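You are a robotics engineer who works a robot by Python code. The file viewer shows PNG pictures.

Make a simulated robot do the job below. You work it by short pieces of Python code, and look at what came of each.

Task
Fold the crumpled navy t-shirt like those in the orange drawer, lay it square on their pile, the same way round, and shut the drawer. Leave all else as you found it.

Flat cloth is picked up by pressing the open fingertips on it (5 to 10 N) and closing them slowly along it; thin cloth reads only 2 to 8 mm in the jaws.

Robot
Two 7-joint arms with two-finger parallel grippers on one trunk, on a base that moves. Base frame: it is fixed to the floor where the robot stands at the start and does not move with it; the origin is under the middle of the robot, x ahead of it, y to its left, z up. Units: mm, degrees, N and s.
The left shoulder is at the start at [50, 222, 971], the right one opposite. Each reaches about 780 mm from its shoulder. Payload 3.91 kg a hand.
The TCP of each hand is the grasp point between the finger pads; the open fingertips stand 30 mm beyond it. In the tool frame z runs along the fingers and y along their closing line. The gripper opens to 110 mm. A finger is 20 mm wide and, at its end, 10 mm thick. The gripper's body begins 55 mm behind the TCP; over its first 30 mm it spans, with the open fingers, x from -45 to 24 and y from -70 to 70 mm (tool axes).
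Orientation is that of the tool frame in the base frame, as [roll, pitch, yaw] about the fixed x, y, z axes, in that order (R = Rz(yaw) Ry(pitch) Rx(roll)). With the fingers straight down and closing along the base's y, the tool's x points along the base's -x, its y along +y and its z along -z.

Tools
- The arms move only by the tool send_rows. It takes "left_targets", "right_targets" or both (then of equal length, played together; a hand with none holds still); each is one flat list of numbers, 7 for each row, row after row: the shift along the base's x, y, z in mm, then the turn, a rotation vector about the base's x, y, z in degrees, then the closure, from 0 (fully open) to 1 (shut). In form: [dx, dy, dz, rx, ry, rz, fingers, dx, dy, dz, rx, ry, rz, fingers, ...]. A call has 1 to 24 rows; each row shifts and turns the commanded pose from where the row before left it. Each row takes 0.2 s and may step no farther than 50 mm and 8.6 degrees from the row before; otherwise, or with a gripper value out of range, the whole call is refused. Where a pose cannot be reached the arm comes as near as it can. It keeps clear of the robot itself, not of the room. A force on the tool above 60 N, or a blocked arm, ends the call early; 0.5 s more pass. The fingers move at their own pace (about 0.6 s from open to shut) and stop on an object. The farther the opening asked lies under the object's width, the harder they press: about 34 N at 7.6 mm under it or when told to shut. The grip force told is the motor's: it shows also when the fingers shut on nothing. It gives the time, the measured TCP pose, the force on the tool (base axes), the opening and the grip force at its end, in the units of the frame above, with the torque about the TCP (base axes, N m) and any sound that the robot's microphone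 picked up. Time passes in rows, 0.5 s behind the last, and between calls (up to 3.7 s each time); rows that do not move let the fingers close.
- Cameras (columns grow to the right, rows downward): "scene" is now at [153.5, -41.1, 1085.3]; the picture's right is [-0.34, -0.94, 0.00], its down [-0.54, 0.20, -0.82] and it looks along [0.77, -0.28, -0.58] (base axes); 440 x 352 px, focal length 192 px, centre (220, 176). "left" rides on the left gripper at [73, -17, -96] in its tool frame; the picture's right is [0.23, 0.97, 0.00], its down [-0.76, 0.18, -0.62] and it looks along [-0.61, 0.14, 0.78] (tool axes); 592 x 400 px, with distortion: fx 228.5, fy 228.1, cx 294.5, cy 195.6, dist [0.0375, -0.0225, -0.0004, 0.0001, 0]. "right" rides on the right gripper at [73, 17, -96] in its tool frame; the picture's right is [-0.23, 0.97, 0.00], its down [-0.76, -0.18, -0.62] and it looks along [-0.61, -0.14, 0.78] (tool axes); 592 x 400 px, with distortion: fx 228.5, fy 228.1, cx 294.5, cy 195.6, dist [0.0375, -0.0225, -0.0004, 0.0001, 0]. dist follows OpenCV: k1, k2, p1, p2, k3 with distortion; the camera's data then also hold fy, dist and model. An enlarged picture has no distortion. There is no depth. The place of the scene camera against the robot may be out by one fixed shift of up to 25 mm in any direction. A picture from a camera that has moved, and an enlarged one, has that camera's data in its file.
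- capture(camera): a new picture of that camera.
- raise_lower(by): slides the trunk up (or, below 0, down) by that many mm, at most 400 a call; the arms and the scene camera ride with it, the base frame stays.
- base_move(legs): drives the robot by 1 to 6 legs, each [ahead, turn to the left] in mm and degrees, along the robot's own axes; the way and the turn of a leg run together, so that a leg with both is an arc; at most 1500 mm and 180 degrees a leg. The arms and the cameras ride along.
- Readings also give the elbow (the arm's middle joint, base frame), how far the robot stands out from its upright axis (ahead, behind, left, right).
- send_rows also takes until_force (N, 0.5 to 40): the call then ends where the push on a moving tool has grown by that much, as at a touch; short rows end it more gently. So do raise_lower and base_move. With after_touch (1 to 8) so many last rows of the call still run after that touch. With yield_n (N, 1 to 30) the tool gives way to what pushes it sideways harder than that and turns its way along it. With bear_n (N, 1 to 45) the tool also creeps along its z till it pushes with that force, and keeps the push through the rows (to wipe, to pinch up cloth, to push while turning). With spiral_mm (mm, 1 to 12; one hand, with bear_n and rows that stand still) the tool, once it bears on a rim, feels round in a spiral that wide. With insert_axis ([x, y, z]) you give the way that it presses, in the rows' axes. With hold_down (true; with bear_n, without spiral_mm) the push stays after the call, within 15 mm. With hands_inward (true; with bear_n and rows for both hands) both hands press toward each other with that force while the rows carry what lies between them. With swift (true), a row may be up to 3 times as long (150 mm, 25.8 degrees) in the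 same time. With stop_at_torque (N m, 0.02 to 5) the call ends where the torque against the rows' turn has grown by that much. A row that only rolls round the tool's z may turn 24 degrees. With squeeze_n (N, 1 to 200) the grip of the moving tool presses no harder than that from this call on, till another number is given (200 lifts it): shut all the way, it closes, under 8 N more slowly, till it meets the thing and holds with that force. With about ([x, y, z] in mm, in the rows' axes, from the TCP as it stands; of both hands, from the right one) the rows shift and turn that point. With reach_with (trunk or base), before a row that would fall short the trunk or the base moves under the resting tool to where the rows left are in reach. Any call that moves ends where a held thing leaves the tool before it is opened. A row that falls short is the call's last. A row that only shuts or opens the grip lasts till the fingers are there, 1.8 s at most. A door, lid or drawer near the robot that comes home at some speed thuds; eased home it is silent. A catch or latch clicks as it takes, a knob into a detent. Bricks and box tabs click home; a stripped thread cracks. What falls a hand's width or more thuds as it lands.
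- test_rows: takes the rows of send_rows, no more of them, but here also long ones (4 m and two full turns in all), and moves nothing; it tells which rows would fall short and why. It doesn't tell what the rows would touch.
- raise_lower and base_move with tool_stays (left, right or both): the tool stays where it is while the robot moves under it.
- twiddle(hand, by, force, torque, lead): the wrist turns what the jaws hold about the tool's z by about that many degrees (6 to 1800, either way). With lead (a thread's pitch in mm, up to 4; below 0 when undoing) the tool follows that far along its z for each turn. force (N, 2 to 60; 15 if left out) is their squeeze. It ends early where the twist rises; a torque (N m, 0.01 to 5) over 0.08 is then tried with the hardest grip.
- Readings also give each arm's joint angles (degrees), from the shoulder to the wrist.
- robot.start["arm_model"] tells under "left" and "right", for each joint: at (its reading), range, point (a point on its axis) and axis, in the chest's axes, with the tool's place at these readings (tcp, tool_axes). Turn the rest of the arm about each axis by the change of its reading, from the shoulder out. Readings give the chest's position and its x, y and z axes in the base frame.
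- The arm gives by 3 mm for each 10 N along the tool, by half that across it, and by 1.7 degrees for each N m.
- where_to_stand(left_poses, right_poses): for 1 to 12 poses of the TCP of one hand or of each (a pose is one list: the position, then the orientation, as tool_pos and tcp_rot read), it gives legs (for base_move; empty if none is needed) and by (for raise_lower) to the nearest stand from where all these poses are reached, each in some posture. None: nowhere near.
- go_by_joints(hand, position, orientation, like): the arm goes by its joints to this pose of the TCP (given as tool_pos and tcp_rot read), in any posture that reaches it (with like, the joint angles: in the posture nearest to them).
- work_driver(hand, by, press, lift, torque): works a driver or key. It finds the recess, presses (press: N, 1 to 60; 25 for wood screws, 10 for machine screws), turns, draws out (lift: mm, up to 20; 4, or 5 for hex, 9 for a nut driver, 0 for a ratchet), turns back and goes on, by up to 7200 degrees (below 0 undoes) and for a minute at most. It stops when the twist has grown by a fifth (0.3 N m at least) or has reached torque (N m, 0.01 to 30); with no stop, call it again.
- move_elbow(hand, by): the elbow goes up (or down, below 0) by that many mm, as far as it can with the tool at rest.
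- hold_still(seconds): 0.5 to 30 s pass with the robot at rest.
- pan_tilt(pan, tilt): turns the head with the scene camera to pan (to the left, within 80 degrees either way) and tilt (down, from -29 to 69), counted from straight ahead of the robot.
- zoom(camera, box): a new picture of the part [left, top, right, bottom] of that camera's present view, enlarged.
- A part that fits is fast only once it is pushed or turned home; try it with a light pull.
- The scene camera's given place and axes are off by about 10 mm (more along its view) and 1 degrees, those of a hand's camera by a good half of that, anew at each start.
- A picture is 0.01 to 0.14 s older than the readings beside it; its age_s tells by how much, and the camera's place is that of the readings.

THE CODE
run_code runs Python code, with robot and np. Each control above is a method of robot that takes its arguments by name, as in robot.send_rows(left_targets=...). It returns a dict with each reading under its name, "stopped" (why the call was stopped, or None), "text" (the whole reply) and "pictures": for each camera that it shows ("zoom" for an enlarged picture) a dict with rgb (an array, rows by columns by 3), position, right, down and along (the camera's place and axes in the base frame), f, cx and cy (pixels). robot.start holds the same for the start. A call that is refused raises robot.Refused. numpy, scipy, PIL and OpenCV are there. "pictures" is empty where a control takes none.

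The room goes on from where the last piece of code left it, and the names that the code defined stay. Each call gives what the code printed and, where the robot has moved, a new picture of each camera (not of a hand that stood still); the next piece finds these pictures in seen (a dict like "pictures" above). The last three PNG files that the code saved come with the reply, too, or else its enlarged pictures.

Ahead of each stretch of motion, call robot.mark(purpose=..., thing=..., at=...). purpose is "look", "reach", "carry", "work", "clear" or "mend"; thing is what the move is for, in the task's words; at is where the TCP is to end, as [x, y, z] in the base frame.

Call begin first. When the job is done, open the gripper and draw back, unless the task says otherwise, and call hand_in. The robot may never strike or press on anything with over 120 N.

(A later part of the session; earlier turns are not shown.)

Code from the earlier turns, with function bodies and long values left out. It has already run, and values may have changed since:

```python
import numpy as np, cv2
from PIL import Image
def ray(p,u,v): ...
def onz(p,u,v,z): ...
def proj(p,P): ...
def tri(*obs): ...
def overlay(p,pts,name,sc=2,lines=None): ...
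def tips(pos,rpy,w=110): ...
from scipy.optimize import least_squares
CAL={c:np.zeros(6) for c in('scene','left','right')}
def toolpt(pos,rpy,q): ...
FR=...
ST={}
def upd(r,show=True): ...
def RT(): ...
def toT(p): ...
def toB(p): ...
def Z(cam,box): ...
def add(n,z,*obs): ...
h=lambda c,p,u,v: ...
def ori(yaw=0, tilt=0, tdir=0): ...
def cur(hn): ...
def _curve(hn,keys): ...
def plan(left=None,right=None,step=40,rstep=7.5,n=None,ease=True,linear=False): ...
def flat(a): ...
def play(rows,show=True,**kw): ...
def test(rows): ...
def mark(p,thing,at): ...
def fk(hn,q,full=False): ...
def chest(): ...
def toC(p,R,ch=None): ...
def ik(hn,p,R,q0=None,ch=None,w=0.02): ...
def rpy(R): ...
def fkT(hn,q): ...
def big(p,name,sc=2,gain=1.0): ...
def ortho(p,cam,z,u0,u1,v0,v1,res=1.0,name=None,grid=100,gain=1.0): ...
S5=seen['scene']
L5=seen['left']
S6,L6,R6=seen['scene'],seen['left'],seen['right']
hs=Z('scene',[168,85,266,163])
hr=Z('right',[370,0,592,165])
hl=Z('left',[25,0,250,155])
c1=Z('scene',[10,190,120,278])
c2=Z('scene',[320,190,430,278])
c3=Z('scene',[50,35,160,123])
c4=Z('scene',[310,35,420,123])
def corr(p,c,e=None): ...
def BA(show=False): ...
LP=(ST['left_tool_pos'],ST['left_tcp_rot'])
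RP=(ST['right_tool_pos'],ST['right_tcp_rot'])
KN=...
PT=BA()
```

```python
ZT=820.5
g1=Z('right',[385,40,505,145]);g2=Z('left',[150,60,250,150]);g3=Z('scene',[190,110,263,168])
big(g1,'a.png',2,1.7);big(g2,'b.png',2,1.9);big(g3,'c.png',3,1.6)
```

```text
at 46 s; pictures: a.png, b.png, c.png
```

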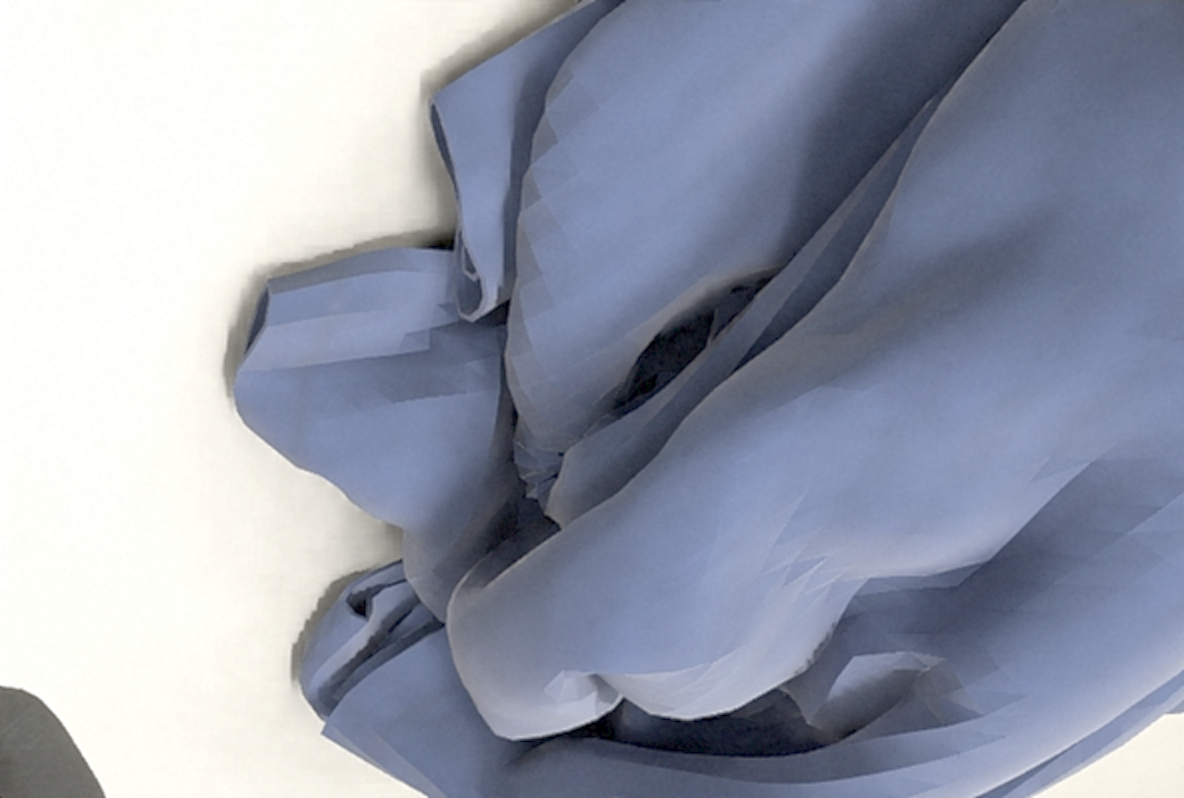

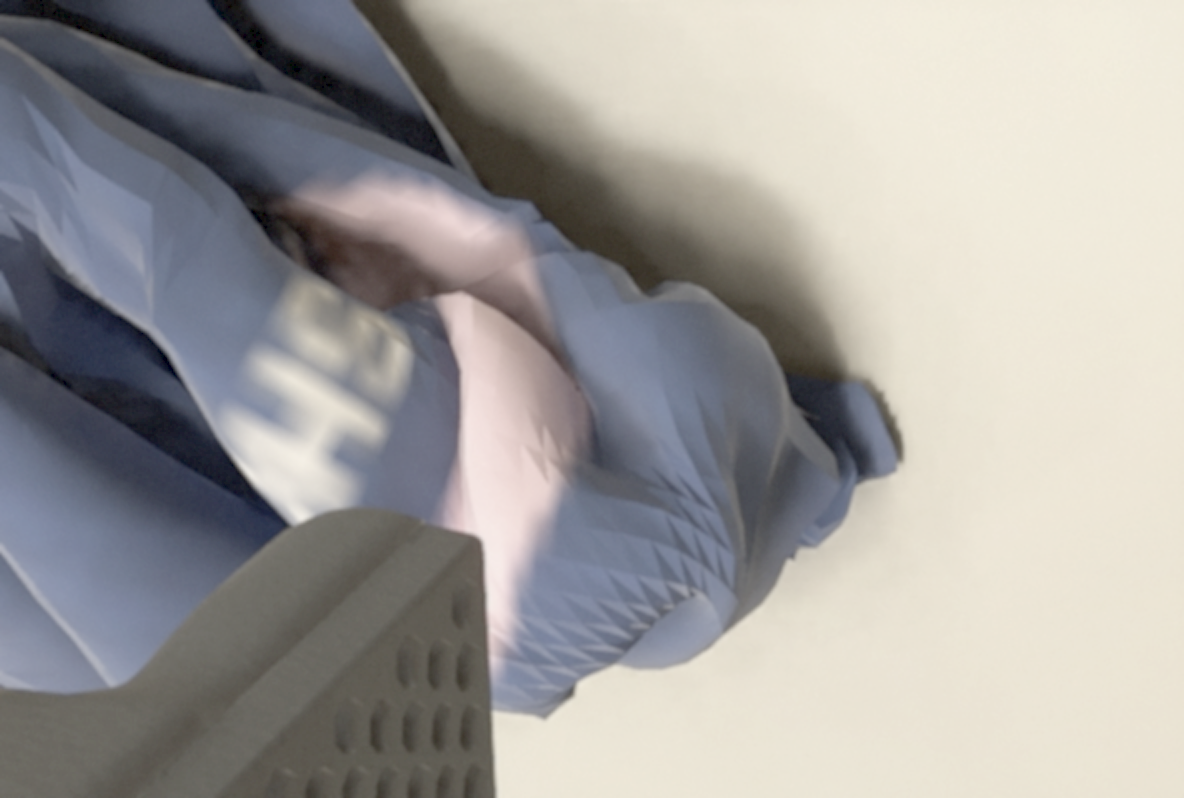

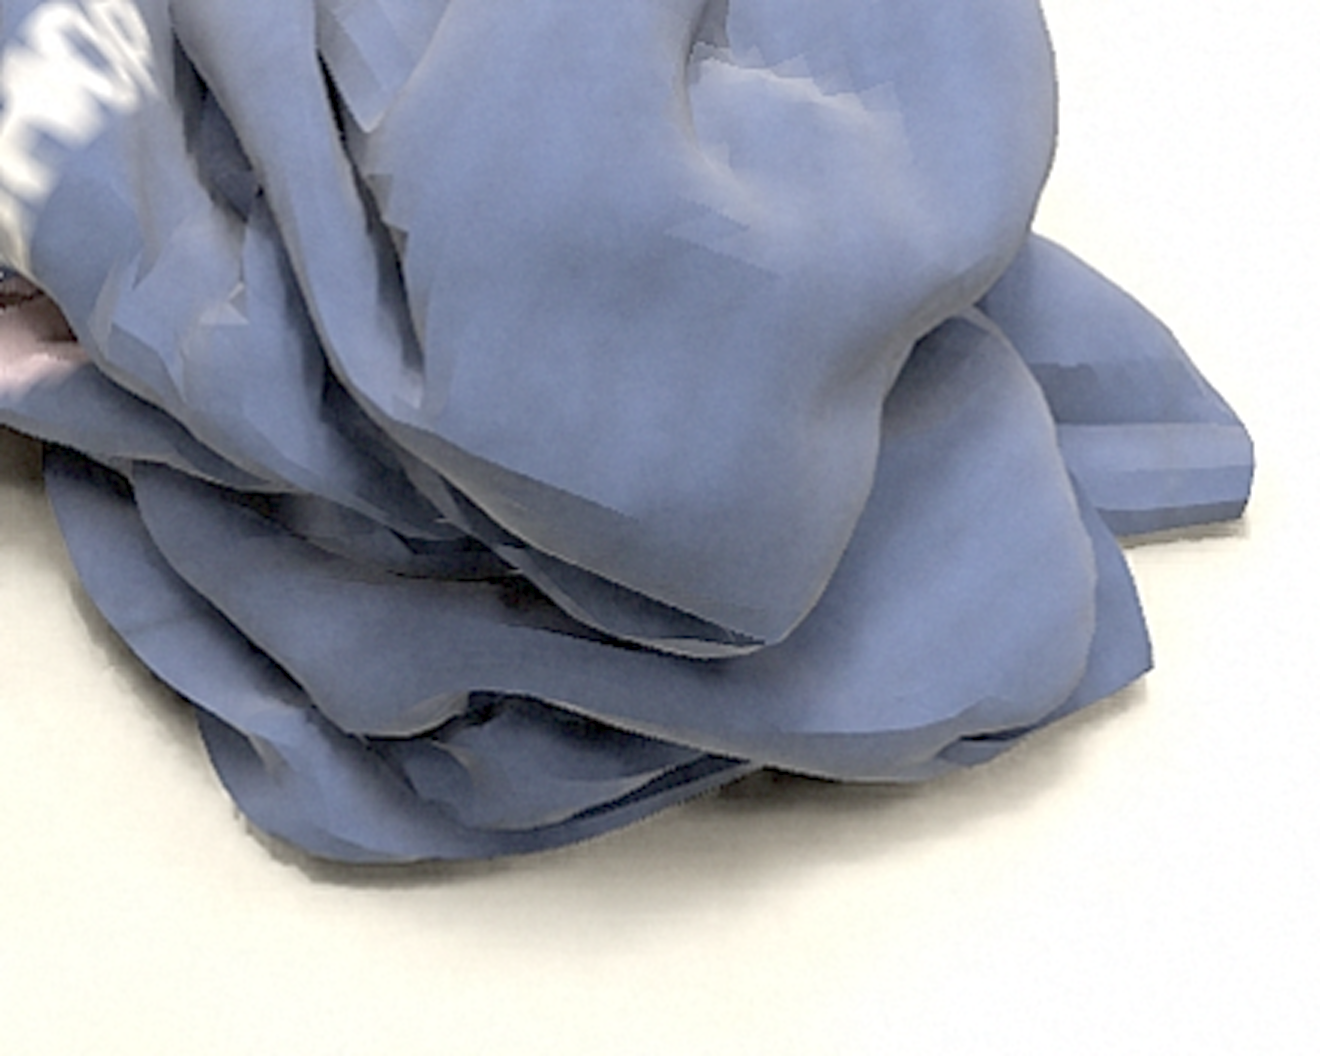

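```python
g4=Z('left',[90,0,210,100]);big(g4,'b.png',2,1.9)
def epi(pa,ca,u,v,pb,cb,name,zs=range(820,921,20),sc=2,gain=1.8):
    im=cv2.resize(np.ascontiguousarray(pb['rgb']),None,fx=sc,fy=sc,interpolation=cv2.INTER_CUBIC);im=(255*(im/255.)**(1/gain)).astype(np.uint8)
    for uu,vv in zip(np.atleast_1d(u),np.atleast_1d(v)):
      for z_ in zs:
        q=proj(corr(pb,cb),onz(corr(pa,ca),uu,vv,z_))[0]*sc
        cv2.circle(im,(int(q[0]),int(q[1])),2,(255,0,0),-1);cv2.putText(im,str(z_),(int(q[0])+4,int(q[1])),0,.4,(255,0,0),1)
    Image.fromarray(im).save(name)
epi(g3,'head',[125/3,310/3],[635/3,858/3],g4,'left','b.png')
epi(g3,'head',[1245/3,1150/3],[517/3,670/3],g1,'right','c.png')
_=ortho(hs,'head',835,840,1200,-200,200,0.4,'a.png',50,1.5)
```

```text
at 46 s; pictures: b.png, c.png, a.png
```

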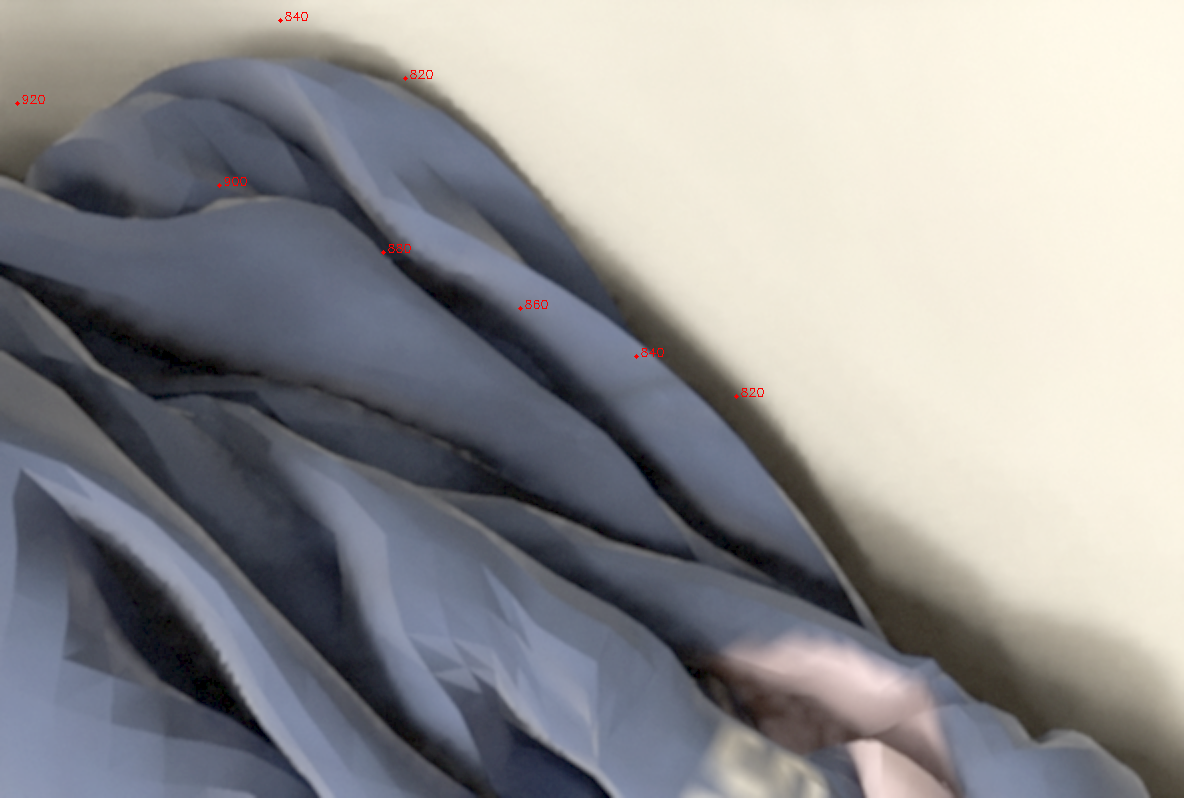

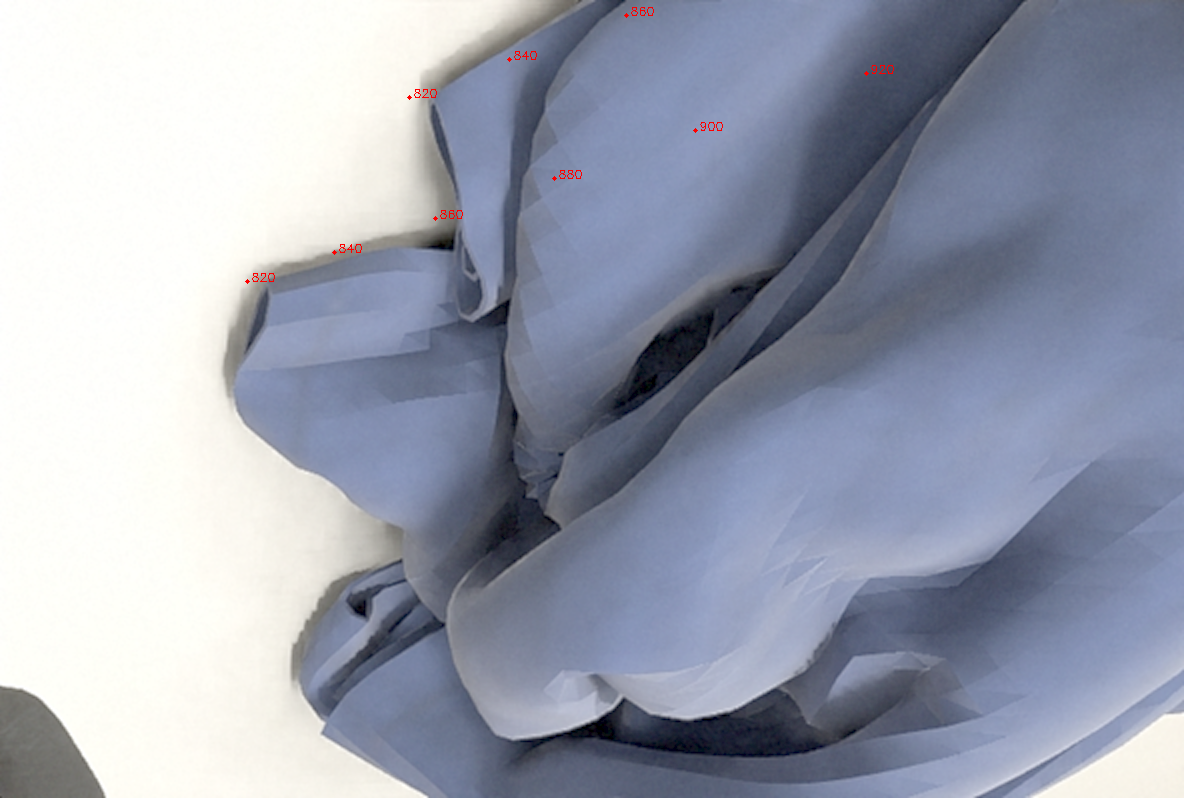

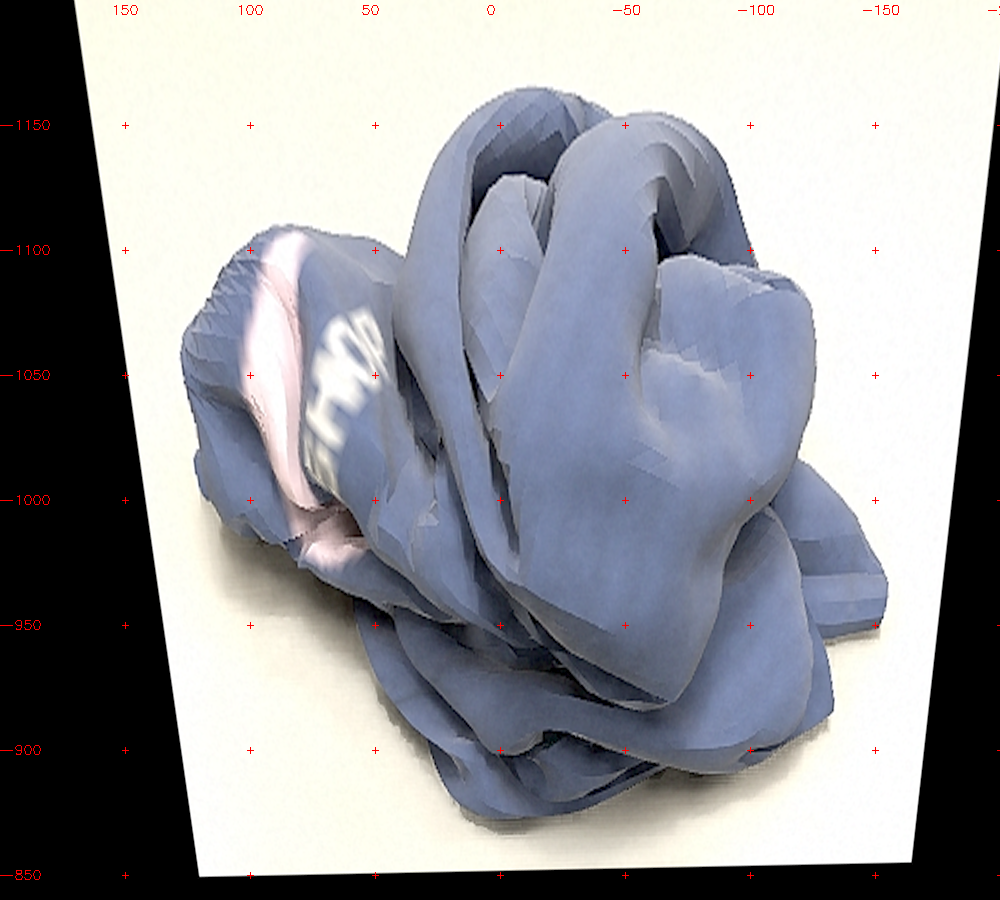

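```python
def tcp(tip,R): return np.array(tip,float)-R.apply([0,0,30])
def clo(w): return 1-w/110.
RLg=ori(32,25,-58);RRg=ori(90,20,90)
tipL=np.array([925,44,ZT+12]);tipR=np.array([972,-139,ZT+3.5])
preL=tcp(tipL,RLg)-RLg.apply([0,0,60]);preR=tcp(tipR,RRg)-RRg.apply([0,0,60])
rows=plan(left=[(preL,RLg,clo(42))],right=[(preR,RRg,clo(60))]);test(rows)
test(plan(left=[(tcp(tipL,RLg),RLg,clo(42))],right=[(tcp(tipR,RRg),RRg,clo(60))]))
mark('reach','crumpled navy t-shirt: shoulder and hem corner',tcp(tipL,RLg))
r=play(rows)
```

```text
13 rows: every row is in reach
13 rows: every row is in reach
t=49.1 stop=None
 left: T[904.6  75.9 914.8] rot[-155.0, 0.2, -159.4] F[-0.6, -1.9, -0.2] w42.0 g0.1 q[35.7, 28.1, -40.5, 96.2, 51.7, -81.9, 72.1]
 right: T[ 972.5 -169.2  909.6] rot[180.0, 20.0, -100.9] F[0.6, 0.7, 0.2] w60.7 g0.0 q[55.5, 22.0, -51.5, 62.2, 68.8, -84.2, -62.4]
 chest [404.6, -120.5, 1232.1] xyh [402.4, -119.7, -10.8]
  ["left joints allow a turn about the tool's z of: [260.0, -130.0]", "right joints allow a turn about the tool's z of: [270.0, -110.0]"]
at 49 s; pictures: scene, right, left
```

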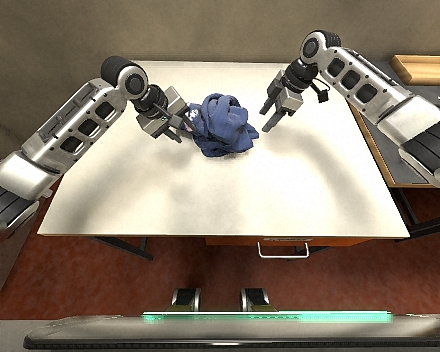

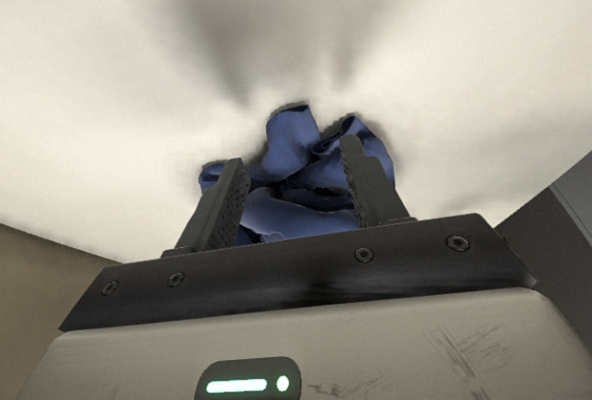

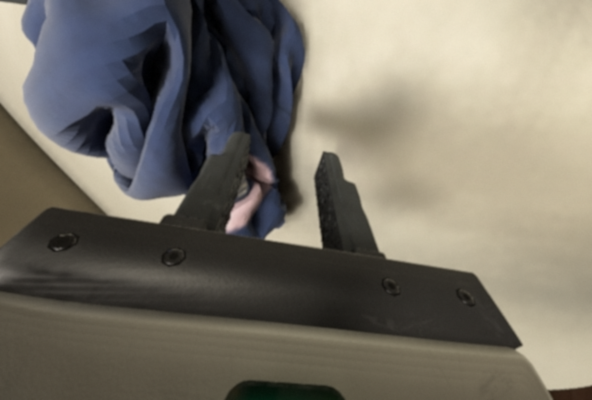

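```python
def fingers(tip,R,w):
    L=[]
    for s in(1,-1):
        L.append([toB(np.array(tip)+R.apply([x,s*(w/2+y),0])) for x,y in[(-10,0),(10,0),(10,10),(-10,10),(-10,0)]])
    return L
def show(p,cam,name,lines=None,pts=None,sc=2,gain=1.7):
    q=corr(p,cam);q['rgb']=(255*(p['rgb']/255.)**(1/gain)).astype(np.uint8)
    overlay(q,None if pts is None else [toB(x) for x in pts],name,sc,lines)
a1=Z('left',[170,20,400,175]);a2=Z('right',[185,80,415,235])
show(a1,'left','a.png',fingers(tipL,RLg,42));show(a2,'right','b.png',fingers(tipR,RRg,60))
```

```text
at 49 s; pictures: a.png, b.png
```

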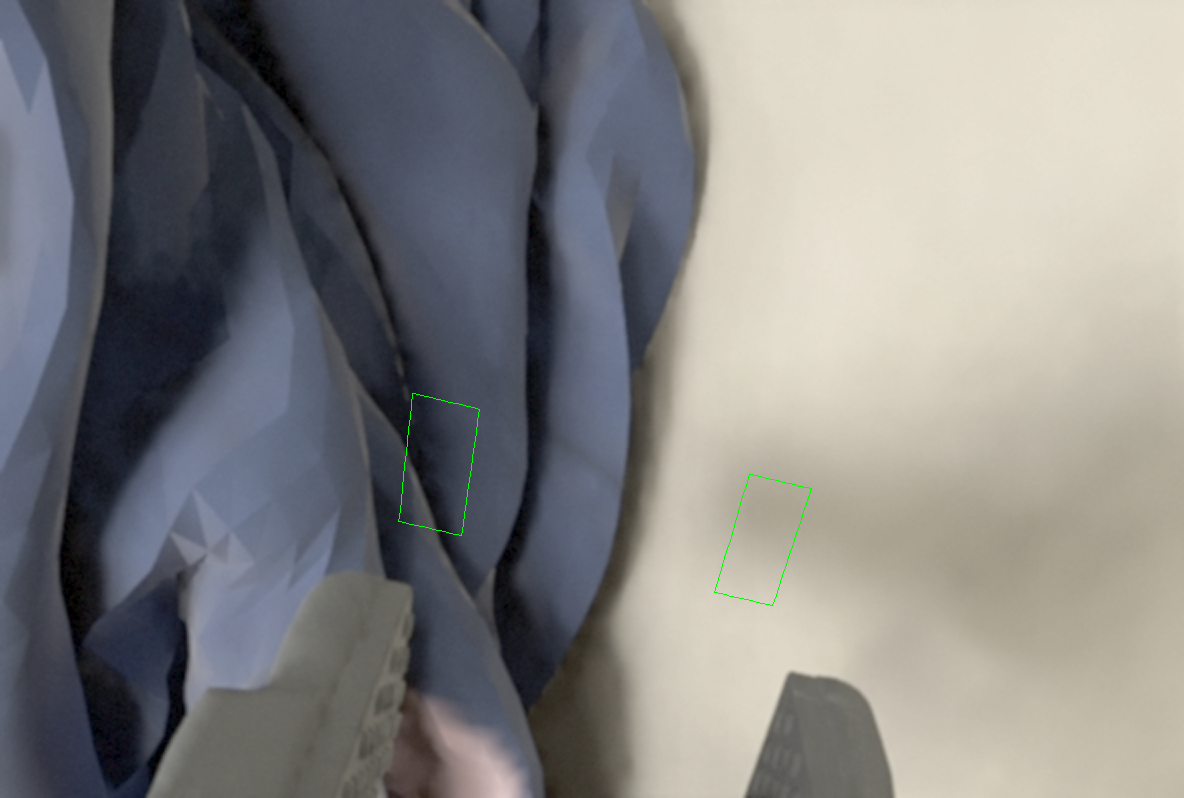

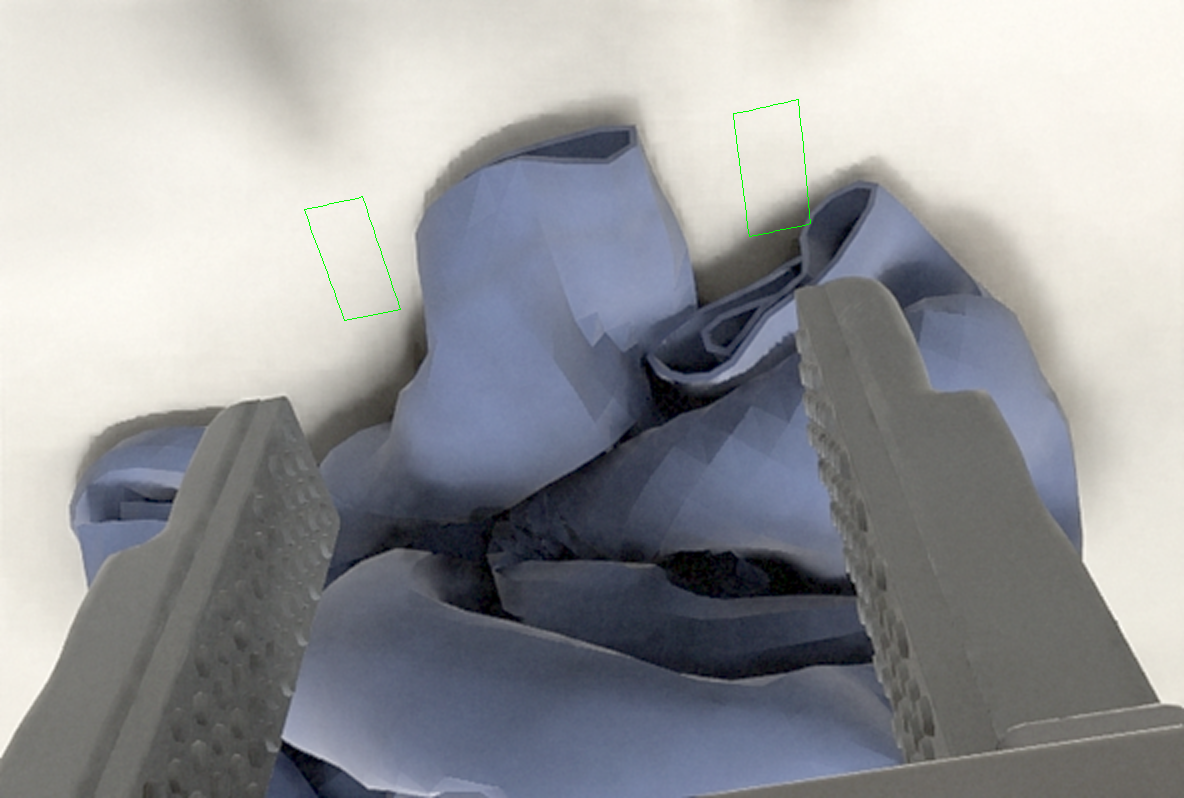

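```python
for n,o in dict(edge=[(a1,'left',620/2,482/2),(g3,'head',122/3,638/3)],inner=[(a1,'left',552/2,440/2),(g3,'head',192/3,614/3)],inner2=[(a1,'left',552/2,440/2),(g4,'left',618/2,402/2)],
  hem=[(a2,'right',635/2,126/2),(g3,'head',1245/3,517/3)]).items():
    X,e=tri(*[(corr(p,c),u,v) for p,c,u,v in o]);print(n,toT(X),e)
epi(a1,'left',[525/2,620/2],[440/2,482/2],g3,'head','a.png',zs=range(820,901,10),sc=3)
print(toT(corr(a1,'left')['position']))
```

```text
edge [921.5  42.8 830.3] [0.2, 0.2]
inner [925.9  31.1 831.5] [0.3, 0.3]
inner2 [922.7  32.5 838. ] [0.7, 0.7]
hem [ 957.  -154.6  826.2] [0.0, 0.0]
[ 829.9   66.4 1003.1]
at 49 s; pictures: a.png
```

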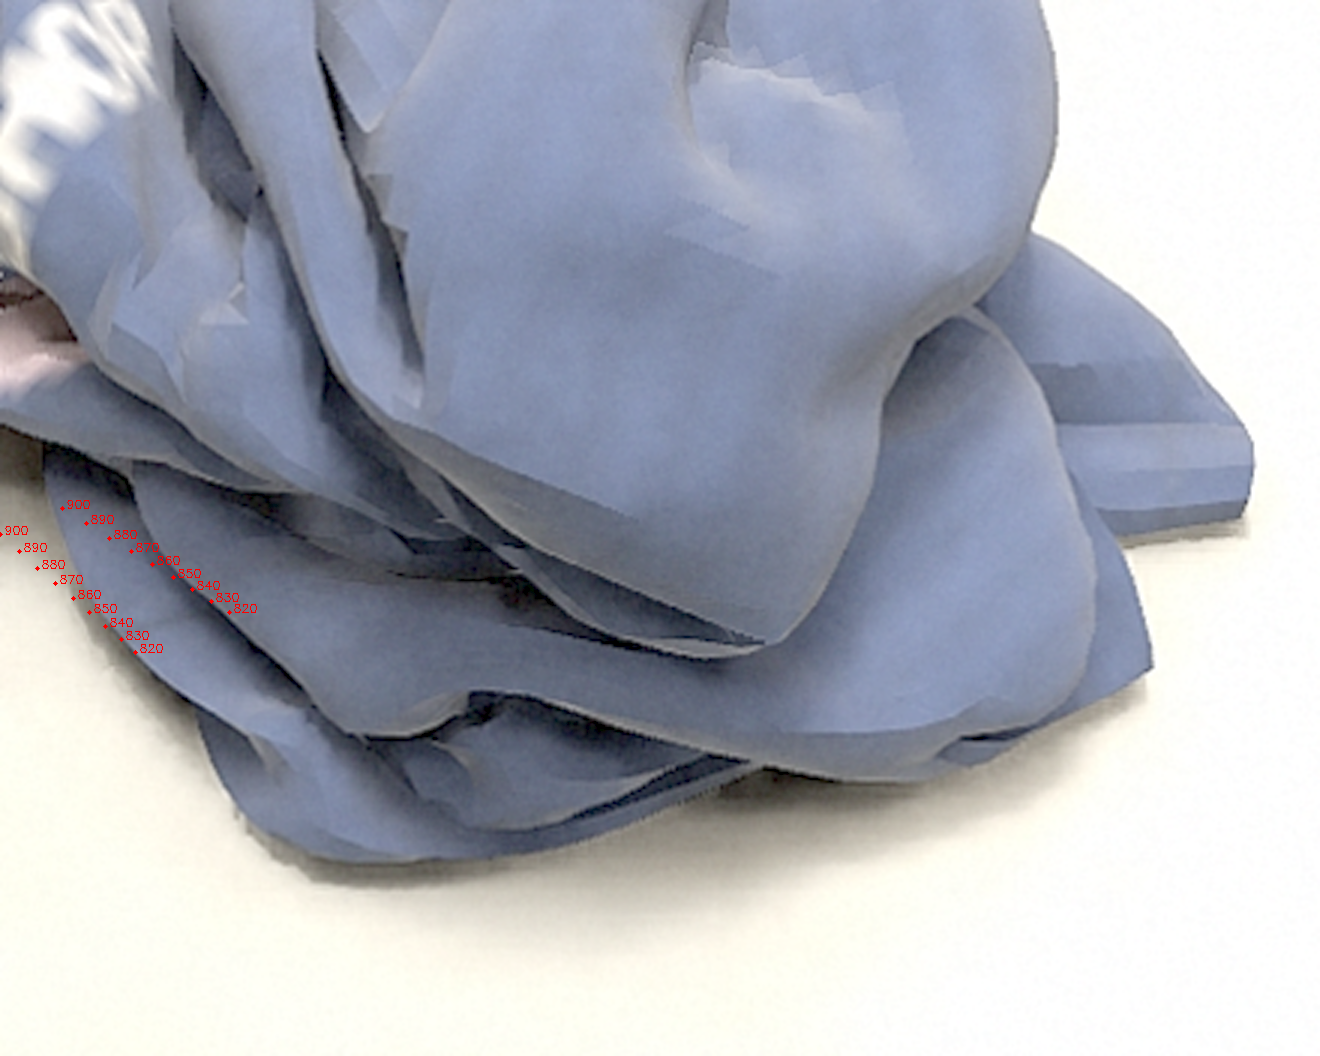

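```python
RLg=ori(42,15,-48);nin=np.array([np.cos(np.radians(-48)),np.sin(np.radians(-48)),0]);E=np.array([921.5,42.8,0])
zz=lambda z:np.array([0,0,z])
tipR=np.array([975,-139,ZT+2.5])
kl=[(tcp(E-nin*28+zz(842),RLg),RLg,clo(40)),(tcp(E+nin*7+zz(835),RLg),RLg),(tcp(E+nin*8+zz(827.5),RLg),RLg)]
kr=[(tcp(tipR,RRg)-RRg.apply([0,0,25]),RRg,clo(58)),(tcp(tipR,RRg)-RRg.apply([0,0,7]),RRg),(tcp(tipR,RRg),RRg)]
r=play(plan(left=kl,right=kr,step=12))
a1=Z('left',[170,60,400,215]);a2=Z('right',[185,80,415,235])
big(a1,'a.png',1,1.7);big(a2,'b.png',1,1.7)
```

```text
t=51.4 stop=None
 left: T[921.9  43.3 856.9] rot[-165.2, -0.1, -149.0] F[-2.5, -0.7, 0.9] w42.0 g0.0 q[39.1, 16.4, -46.8, 80.1, 40.1, -83.4, 82.2]
 right: T[ 974.4 -149.7  852.3] rot[-179.9, 20.0, -101.5] F[-0.8, -0.2, 2.5] w57.8 g0.0 q[52.9, 16.3, -52.9, 52.3, 66.1, -76.8, -66.3]
 chest [404.3, -120.4, 1232.1] xyh [402.4, -119.7, -10.8]
  ["left joints allow a turn about the tool's z of: [270.0, -120.0]", "right joints allow a turn about the tool's z of: [250.0, -100.0]"]
at 52 s; pictures: scene, right, left, a.png, b.png
```

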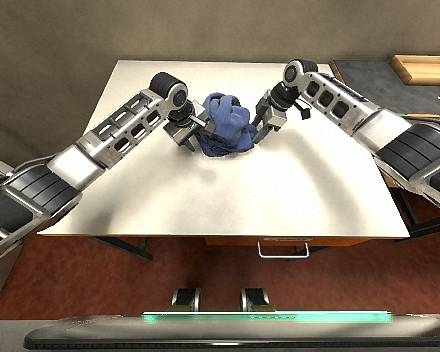

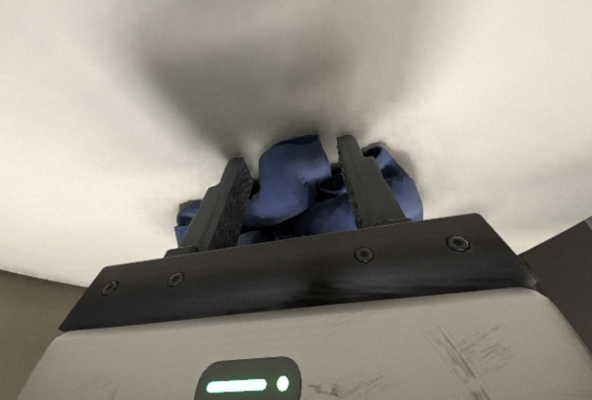

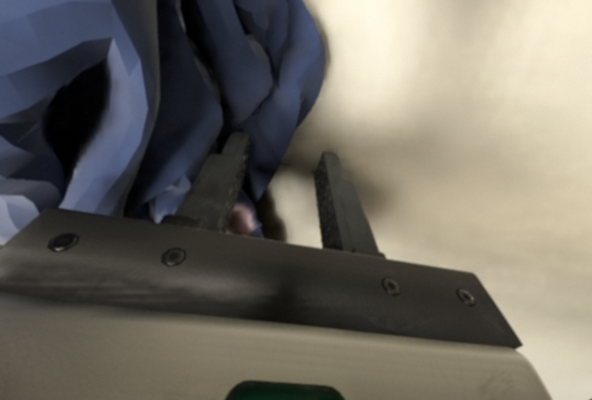

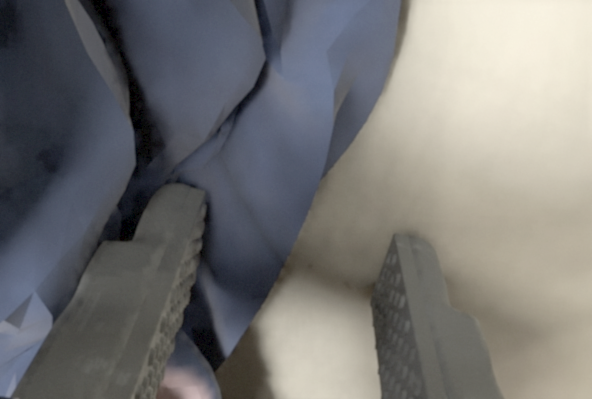

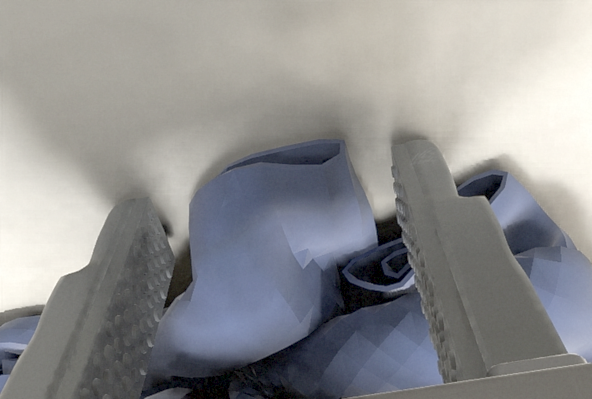

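```python
mark('work','crumpled navy t-shirt: pinch',cur('left')[0]-zz(7))
n=7
Lr=np.array([[0,0,-2,0,0,0,clo(40)]]+[[0,0,-5/n,0,0,0,clo(40*(1-(i+1)/n))] for i in range(n)]+[[0,0,0,0,0,0,1]])
Rr=np.array([[0,0,-1,0,0,0,clo(56)]]+[[0,0,0,0,0,0,clo(56*(1-(i+1)/n))] for i in range(n)]+[[0,0,0,0,0,0,1]])
r=play({'left':Lr,'right':Rr})
a1=Z('left',[170,60,400,215]);a2=Z('right',[185,80,415,235])
big(a1,'a.png',1,1.7);big(a2,'b.png',1,1.7)
```

```text
t=54.3 stop=None
 left: T[921.9  42.3 852.6] rot[-164.7, -0.3, -148.9] F[-0.9, 0.0, 4.3] w2.5 g33.5 q[38.6, 16.3, -46.7, 79.6, 40.0, -82.3, 81.9]
 right: T[ 974.1 -149.6  852.3] rot[-179.8, 20.1, -101.5] F[-0.4, -0.1, 3.6] w4.6 g34.2 q[52.8, 16.3, -52.9, 52.5, 66.0, -76.7, -66.2]
 chest [404.0, -120.4, 1232.1] xyh [402.4, -119.7, -10.8]
  ["left joints allow a turn about the tool's z of: [270.0, -120.0]", "right joints allow a turn about the tool's z of: [250.0, -100.0]"]
at 54 s; pictures: scene, right, left, a.png, b.png
```

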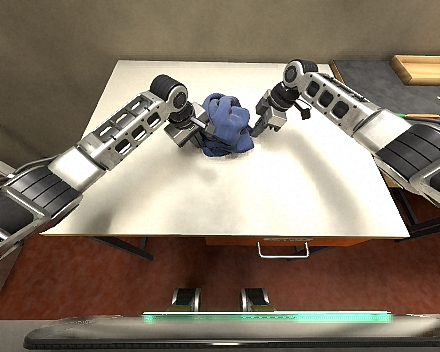

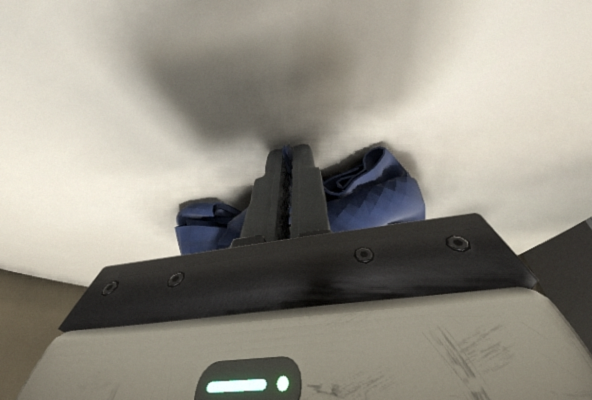

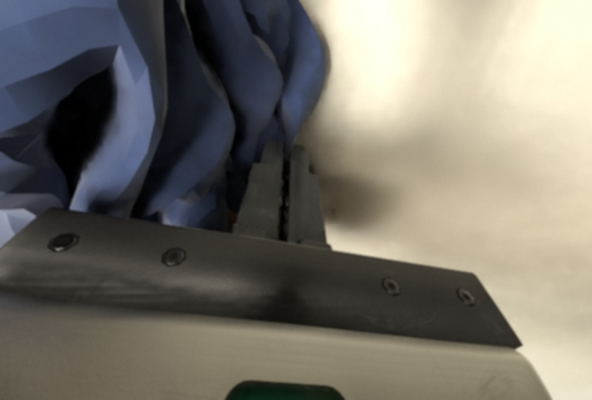

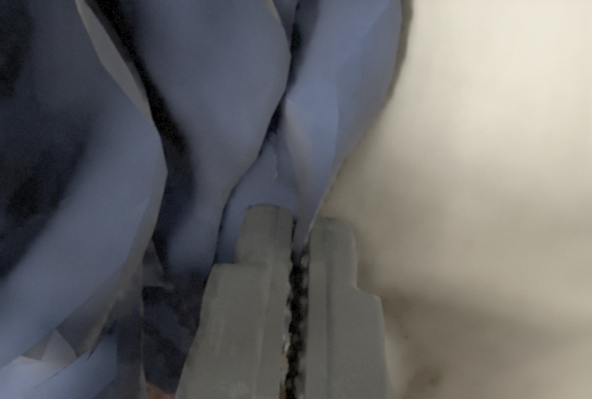

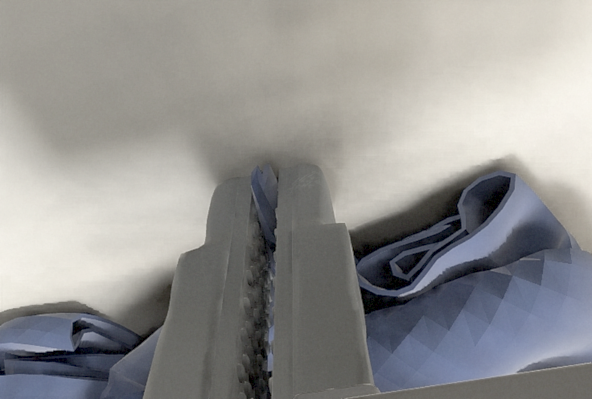

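```python
RL1=ori(45,45,-45);RR1=ori(55+80,45,45)
RR1=ori(125,45,35+10)
# right: keep the closing line level while the fingers swing to point forward and inward
RR1=ori(50,45,50)
kl=[([921,90,930],ori(43,22,-47)),([930,195,1200],RL1)]
kr=[([970,-190,930],ori(82,25,82)),([930,-275,1200],RR1)]
rows=plan(left=kl,right=kr,step=32);test(rows)
mark('work','crumpled navy t-shirt: lift and spread',[930,195,1200])
r=play(rows)
```

```text
14 rows: every row is in reach
t=57.6 stop=None
 left: T[ 929.4  195.5 1197.7] rot[-135.4, 0.3, -145.9] F[-1.1, -3.6, 0.6] w2.5 g34.2 q[54.2, 39.9, -13.8, 103.7, 73.1, -97.7, 81.7]
 right: T[ 930.7 -275.  1198. ] rot[179.7, 44.9, -141.1] F[-0.3, -0.7, -2.2] w4.6 g34.0 q[58.2, 49.0, -23.2, 100.9, 84.6, -89.2, -12.5]
 chest [404.9, -120.7, 1232.1] xyh [402.4, -119.8, -10.8]
  ["left joints allow a turn about the tool's z of: [250.0, -100.0]", "right joints allow a turn about the tool's z of: [190.0, -160.0]"]
at 58 s; pictures: scene, right, left
```

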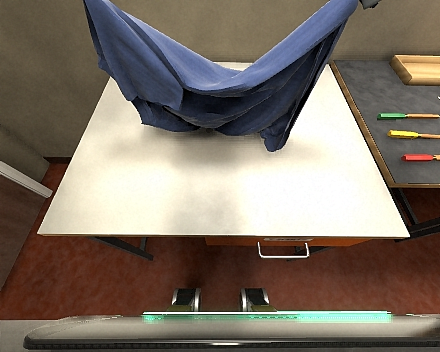

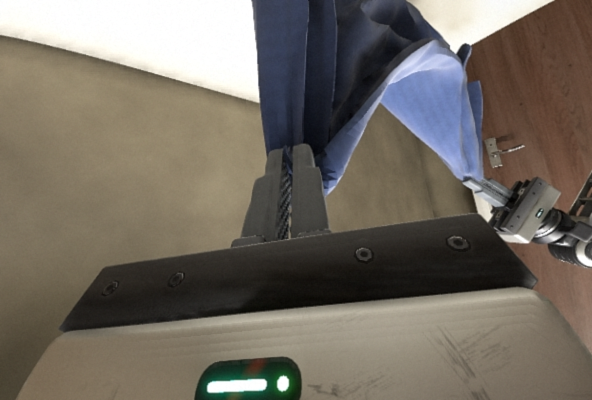

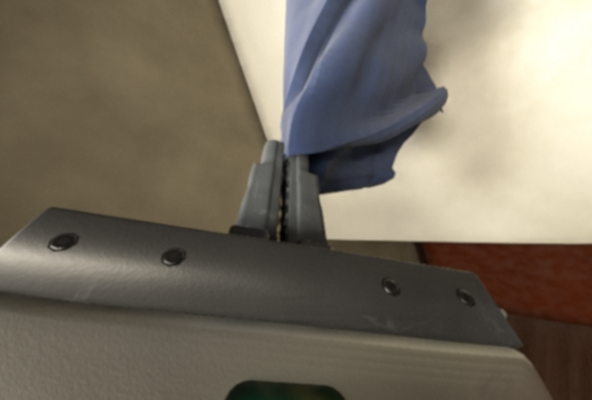

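```python
b1=Z('scene',[70,0,280,168]);b2=Z('scene',[190,0,400,168]);b3=Z('right',[230,0,530,210])
big(b1,'a.png',3,1.6);big(b2,'b.png',3,1.6);big(b3,'c.png',2,1.6)
```

```text
at 60 s; pictures: a.png, b.png, c.png
```

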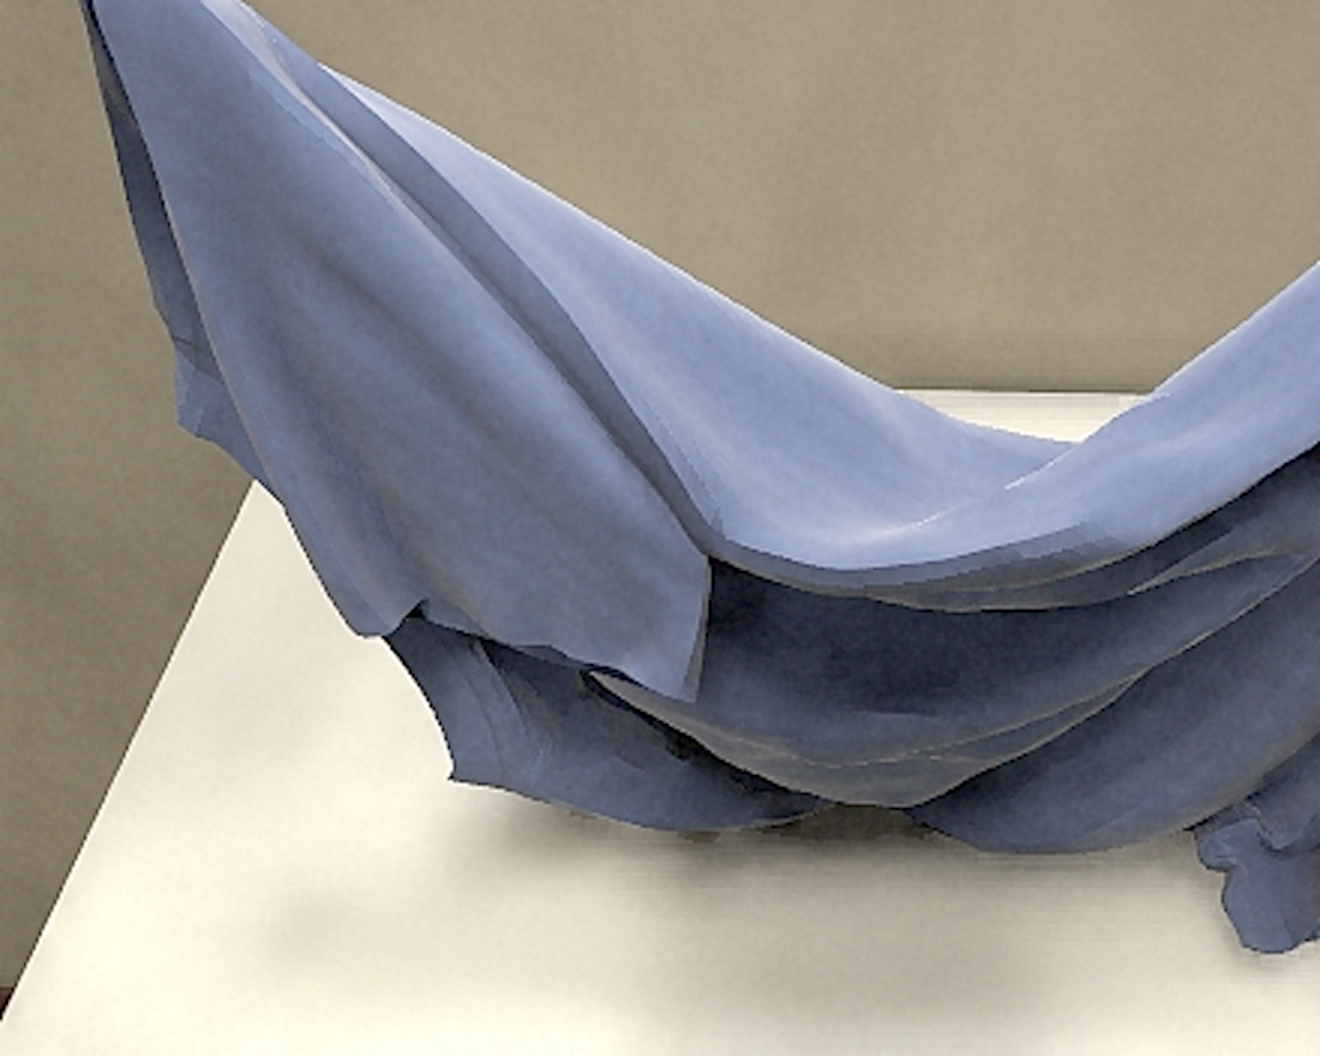

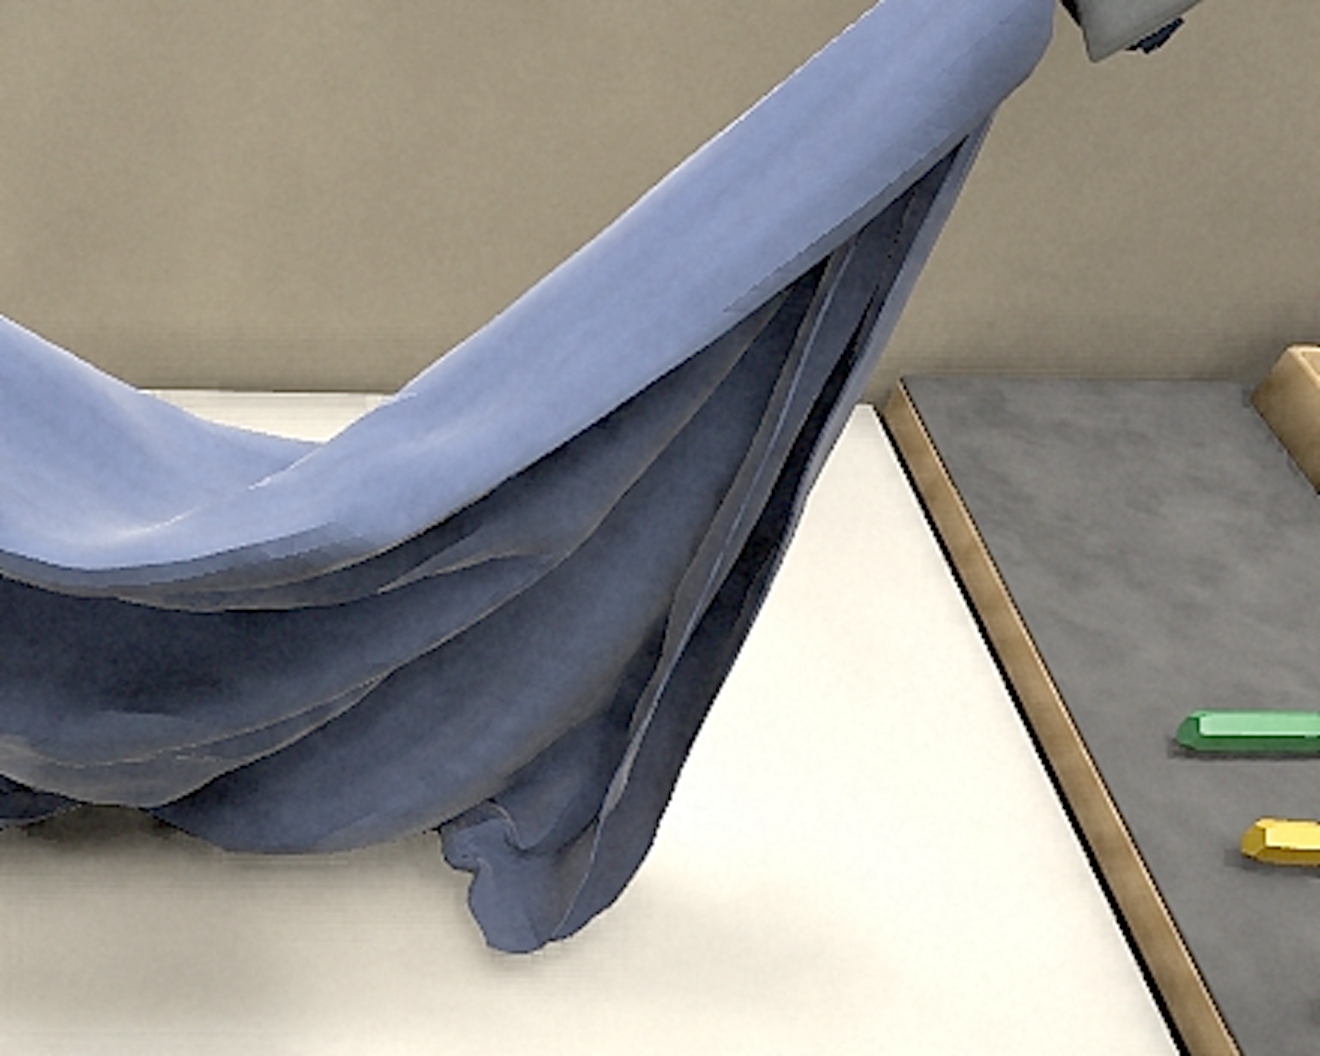

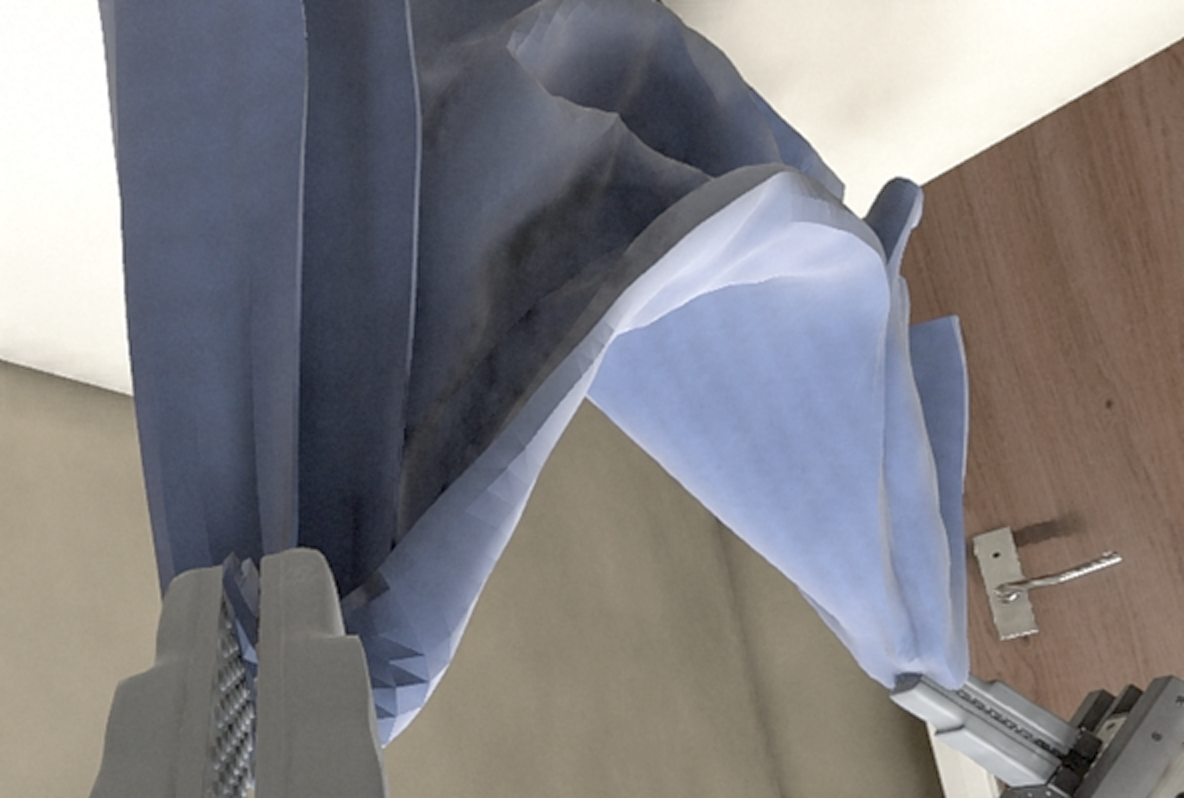

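```python
def tip(hn):
    p,R=cur(hn);return p+R.apply([0,0,30])
print(tip('left'),tip('right'),np.linalg.norm(tip('left')-tip('right')))
RL2=ori(42,72,-48);RR2=ori(48,72,48)
kl=[(tcp([880,225,1450],RL2),RL2)];kr=[(tcp([880,-315,1450],RR2),RR2)]
rows=plan(left=kl,right=kr,step=30);test(rows)
mark('work','crumpled navy t-shirt: lift and spread',kl[0][0])
r=play(rows)
r=upd(robot.pan_tilt(pan=0,tilt=22),False)
```

```text
[ 944.5  180.8 1176.3] [ 944.2 -258.6 1176.8] 439.42252289421316
11 rows: every row is in reach
t=62.5 stop=None
 left: T[ 861.6  246.  1459.7] rot[-107.9, -0.1, -149.5] F[1.2, -3.5, 1.7] w2.5 g34.0 q[85.5, 43.0, -5.0, 90.1, 90.7, -99.8, 86.7]
 right: T[ 860.8 -336.2 1459.1] rot[-179.9, 72.1, -143.5] F[-0.3, -0.1, -2.3] w4.6 g33.9 q[86.1, 50.3, -10.3, 89.8, 96.6, -95.0, -4.4]
 chest [404.8, -120.6, 1231.9] xyh [402.4, -119.7, -10.8]
  ["left joints allow a turn about the tool's z of: [250.0, -80.0]", "right joints allow a turn about the tool's z of: [180.0, -160.0]"]
at 64 s; pictures: scene, right, left
```

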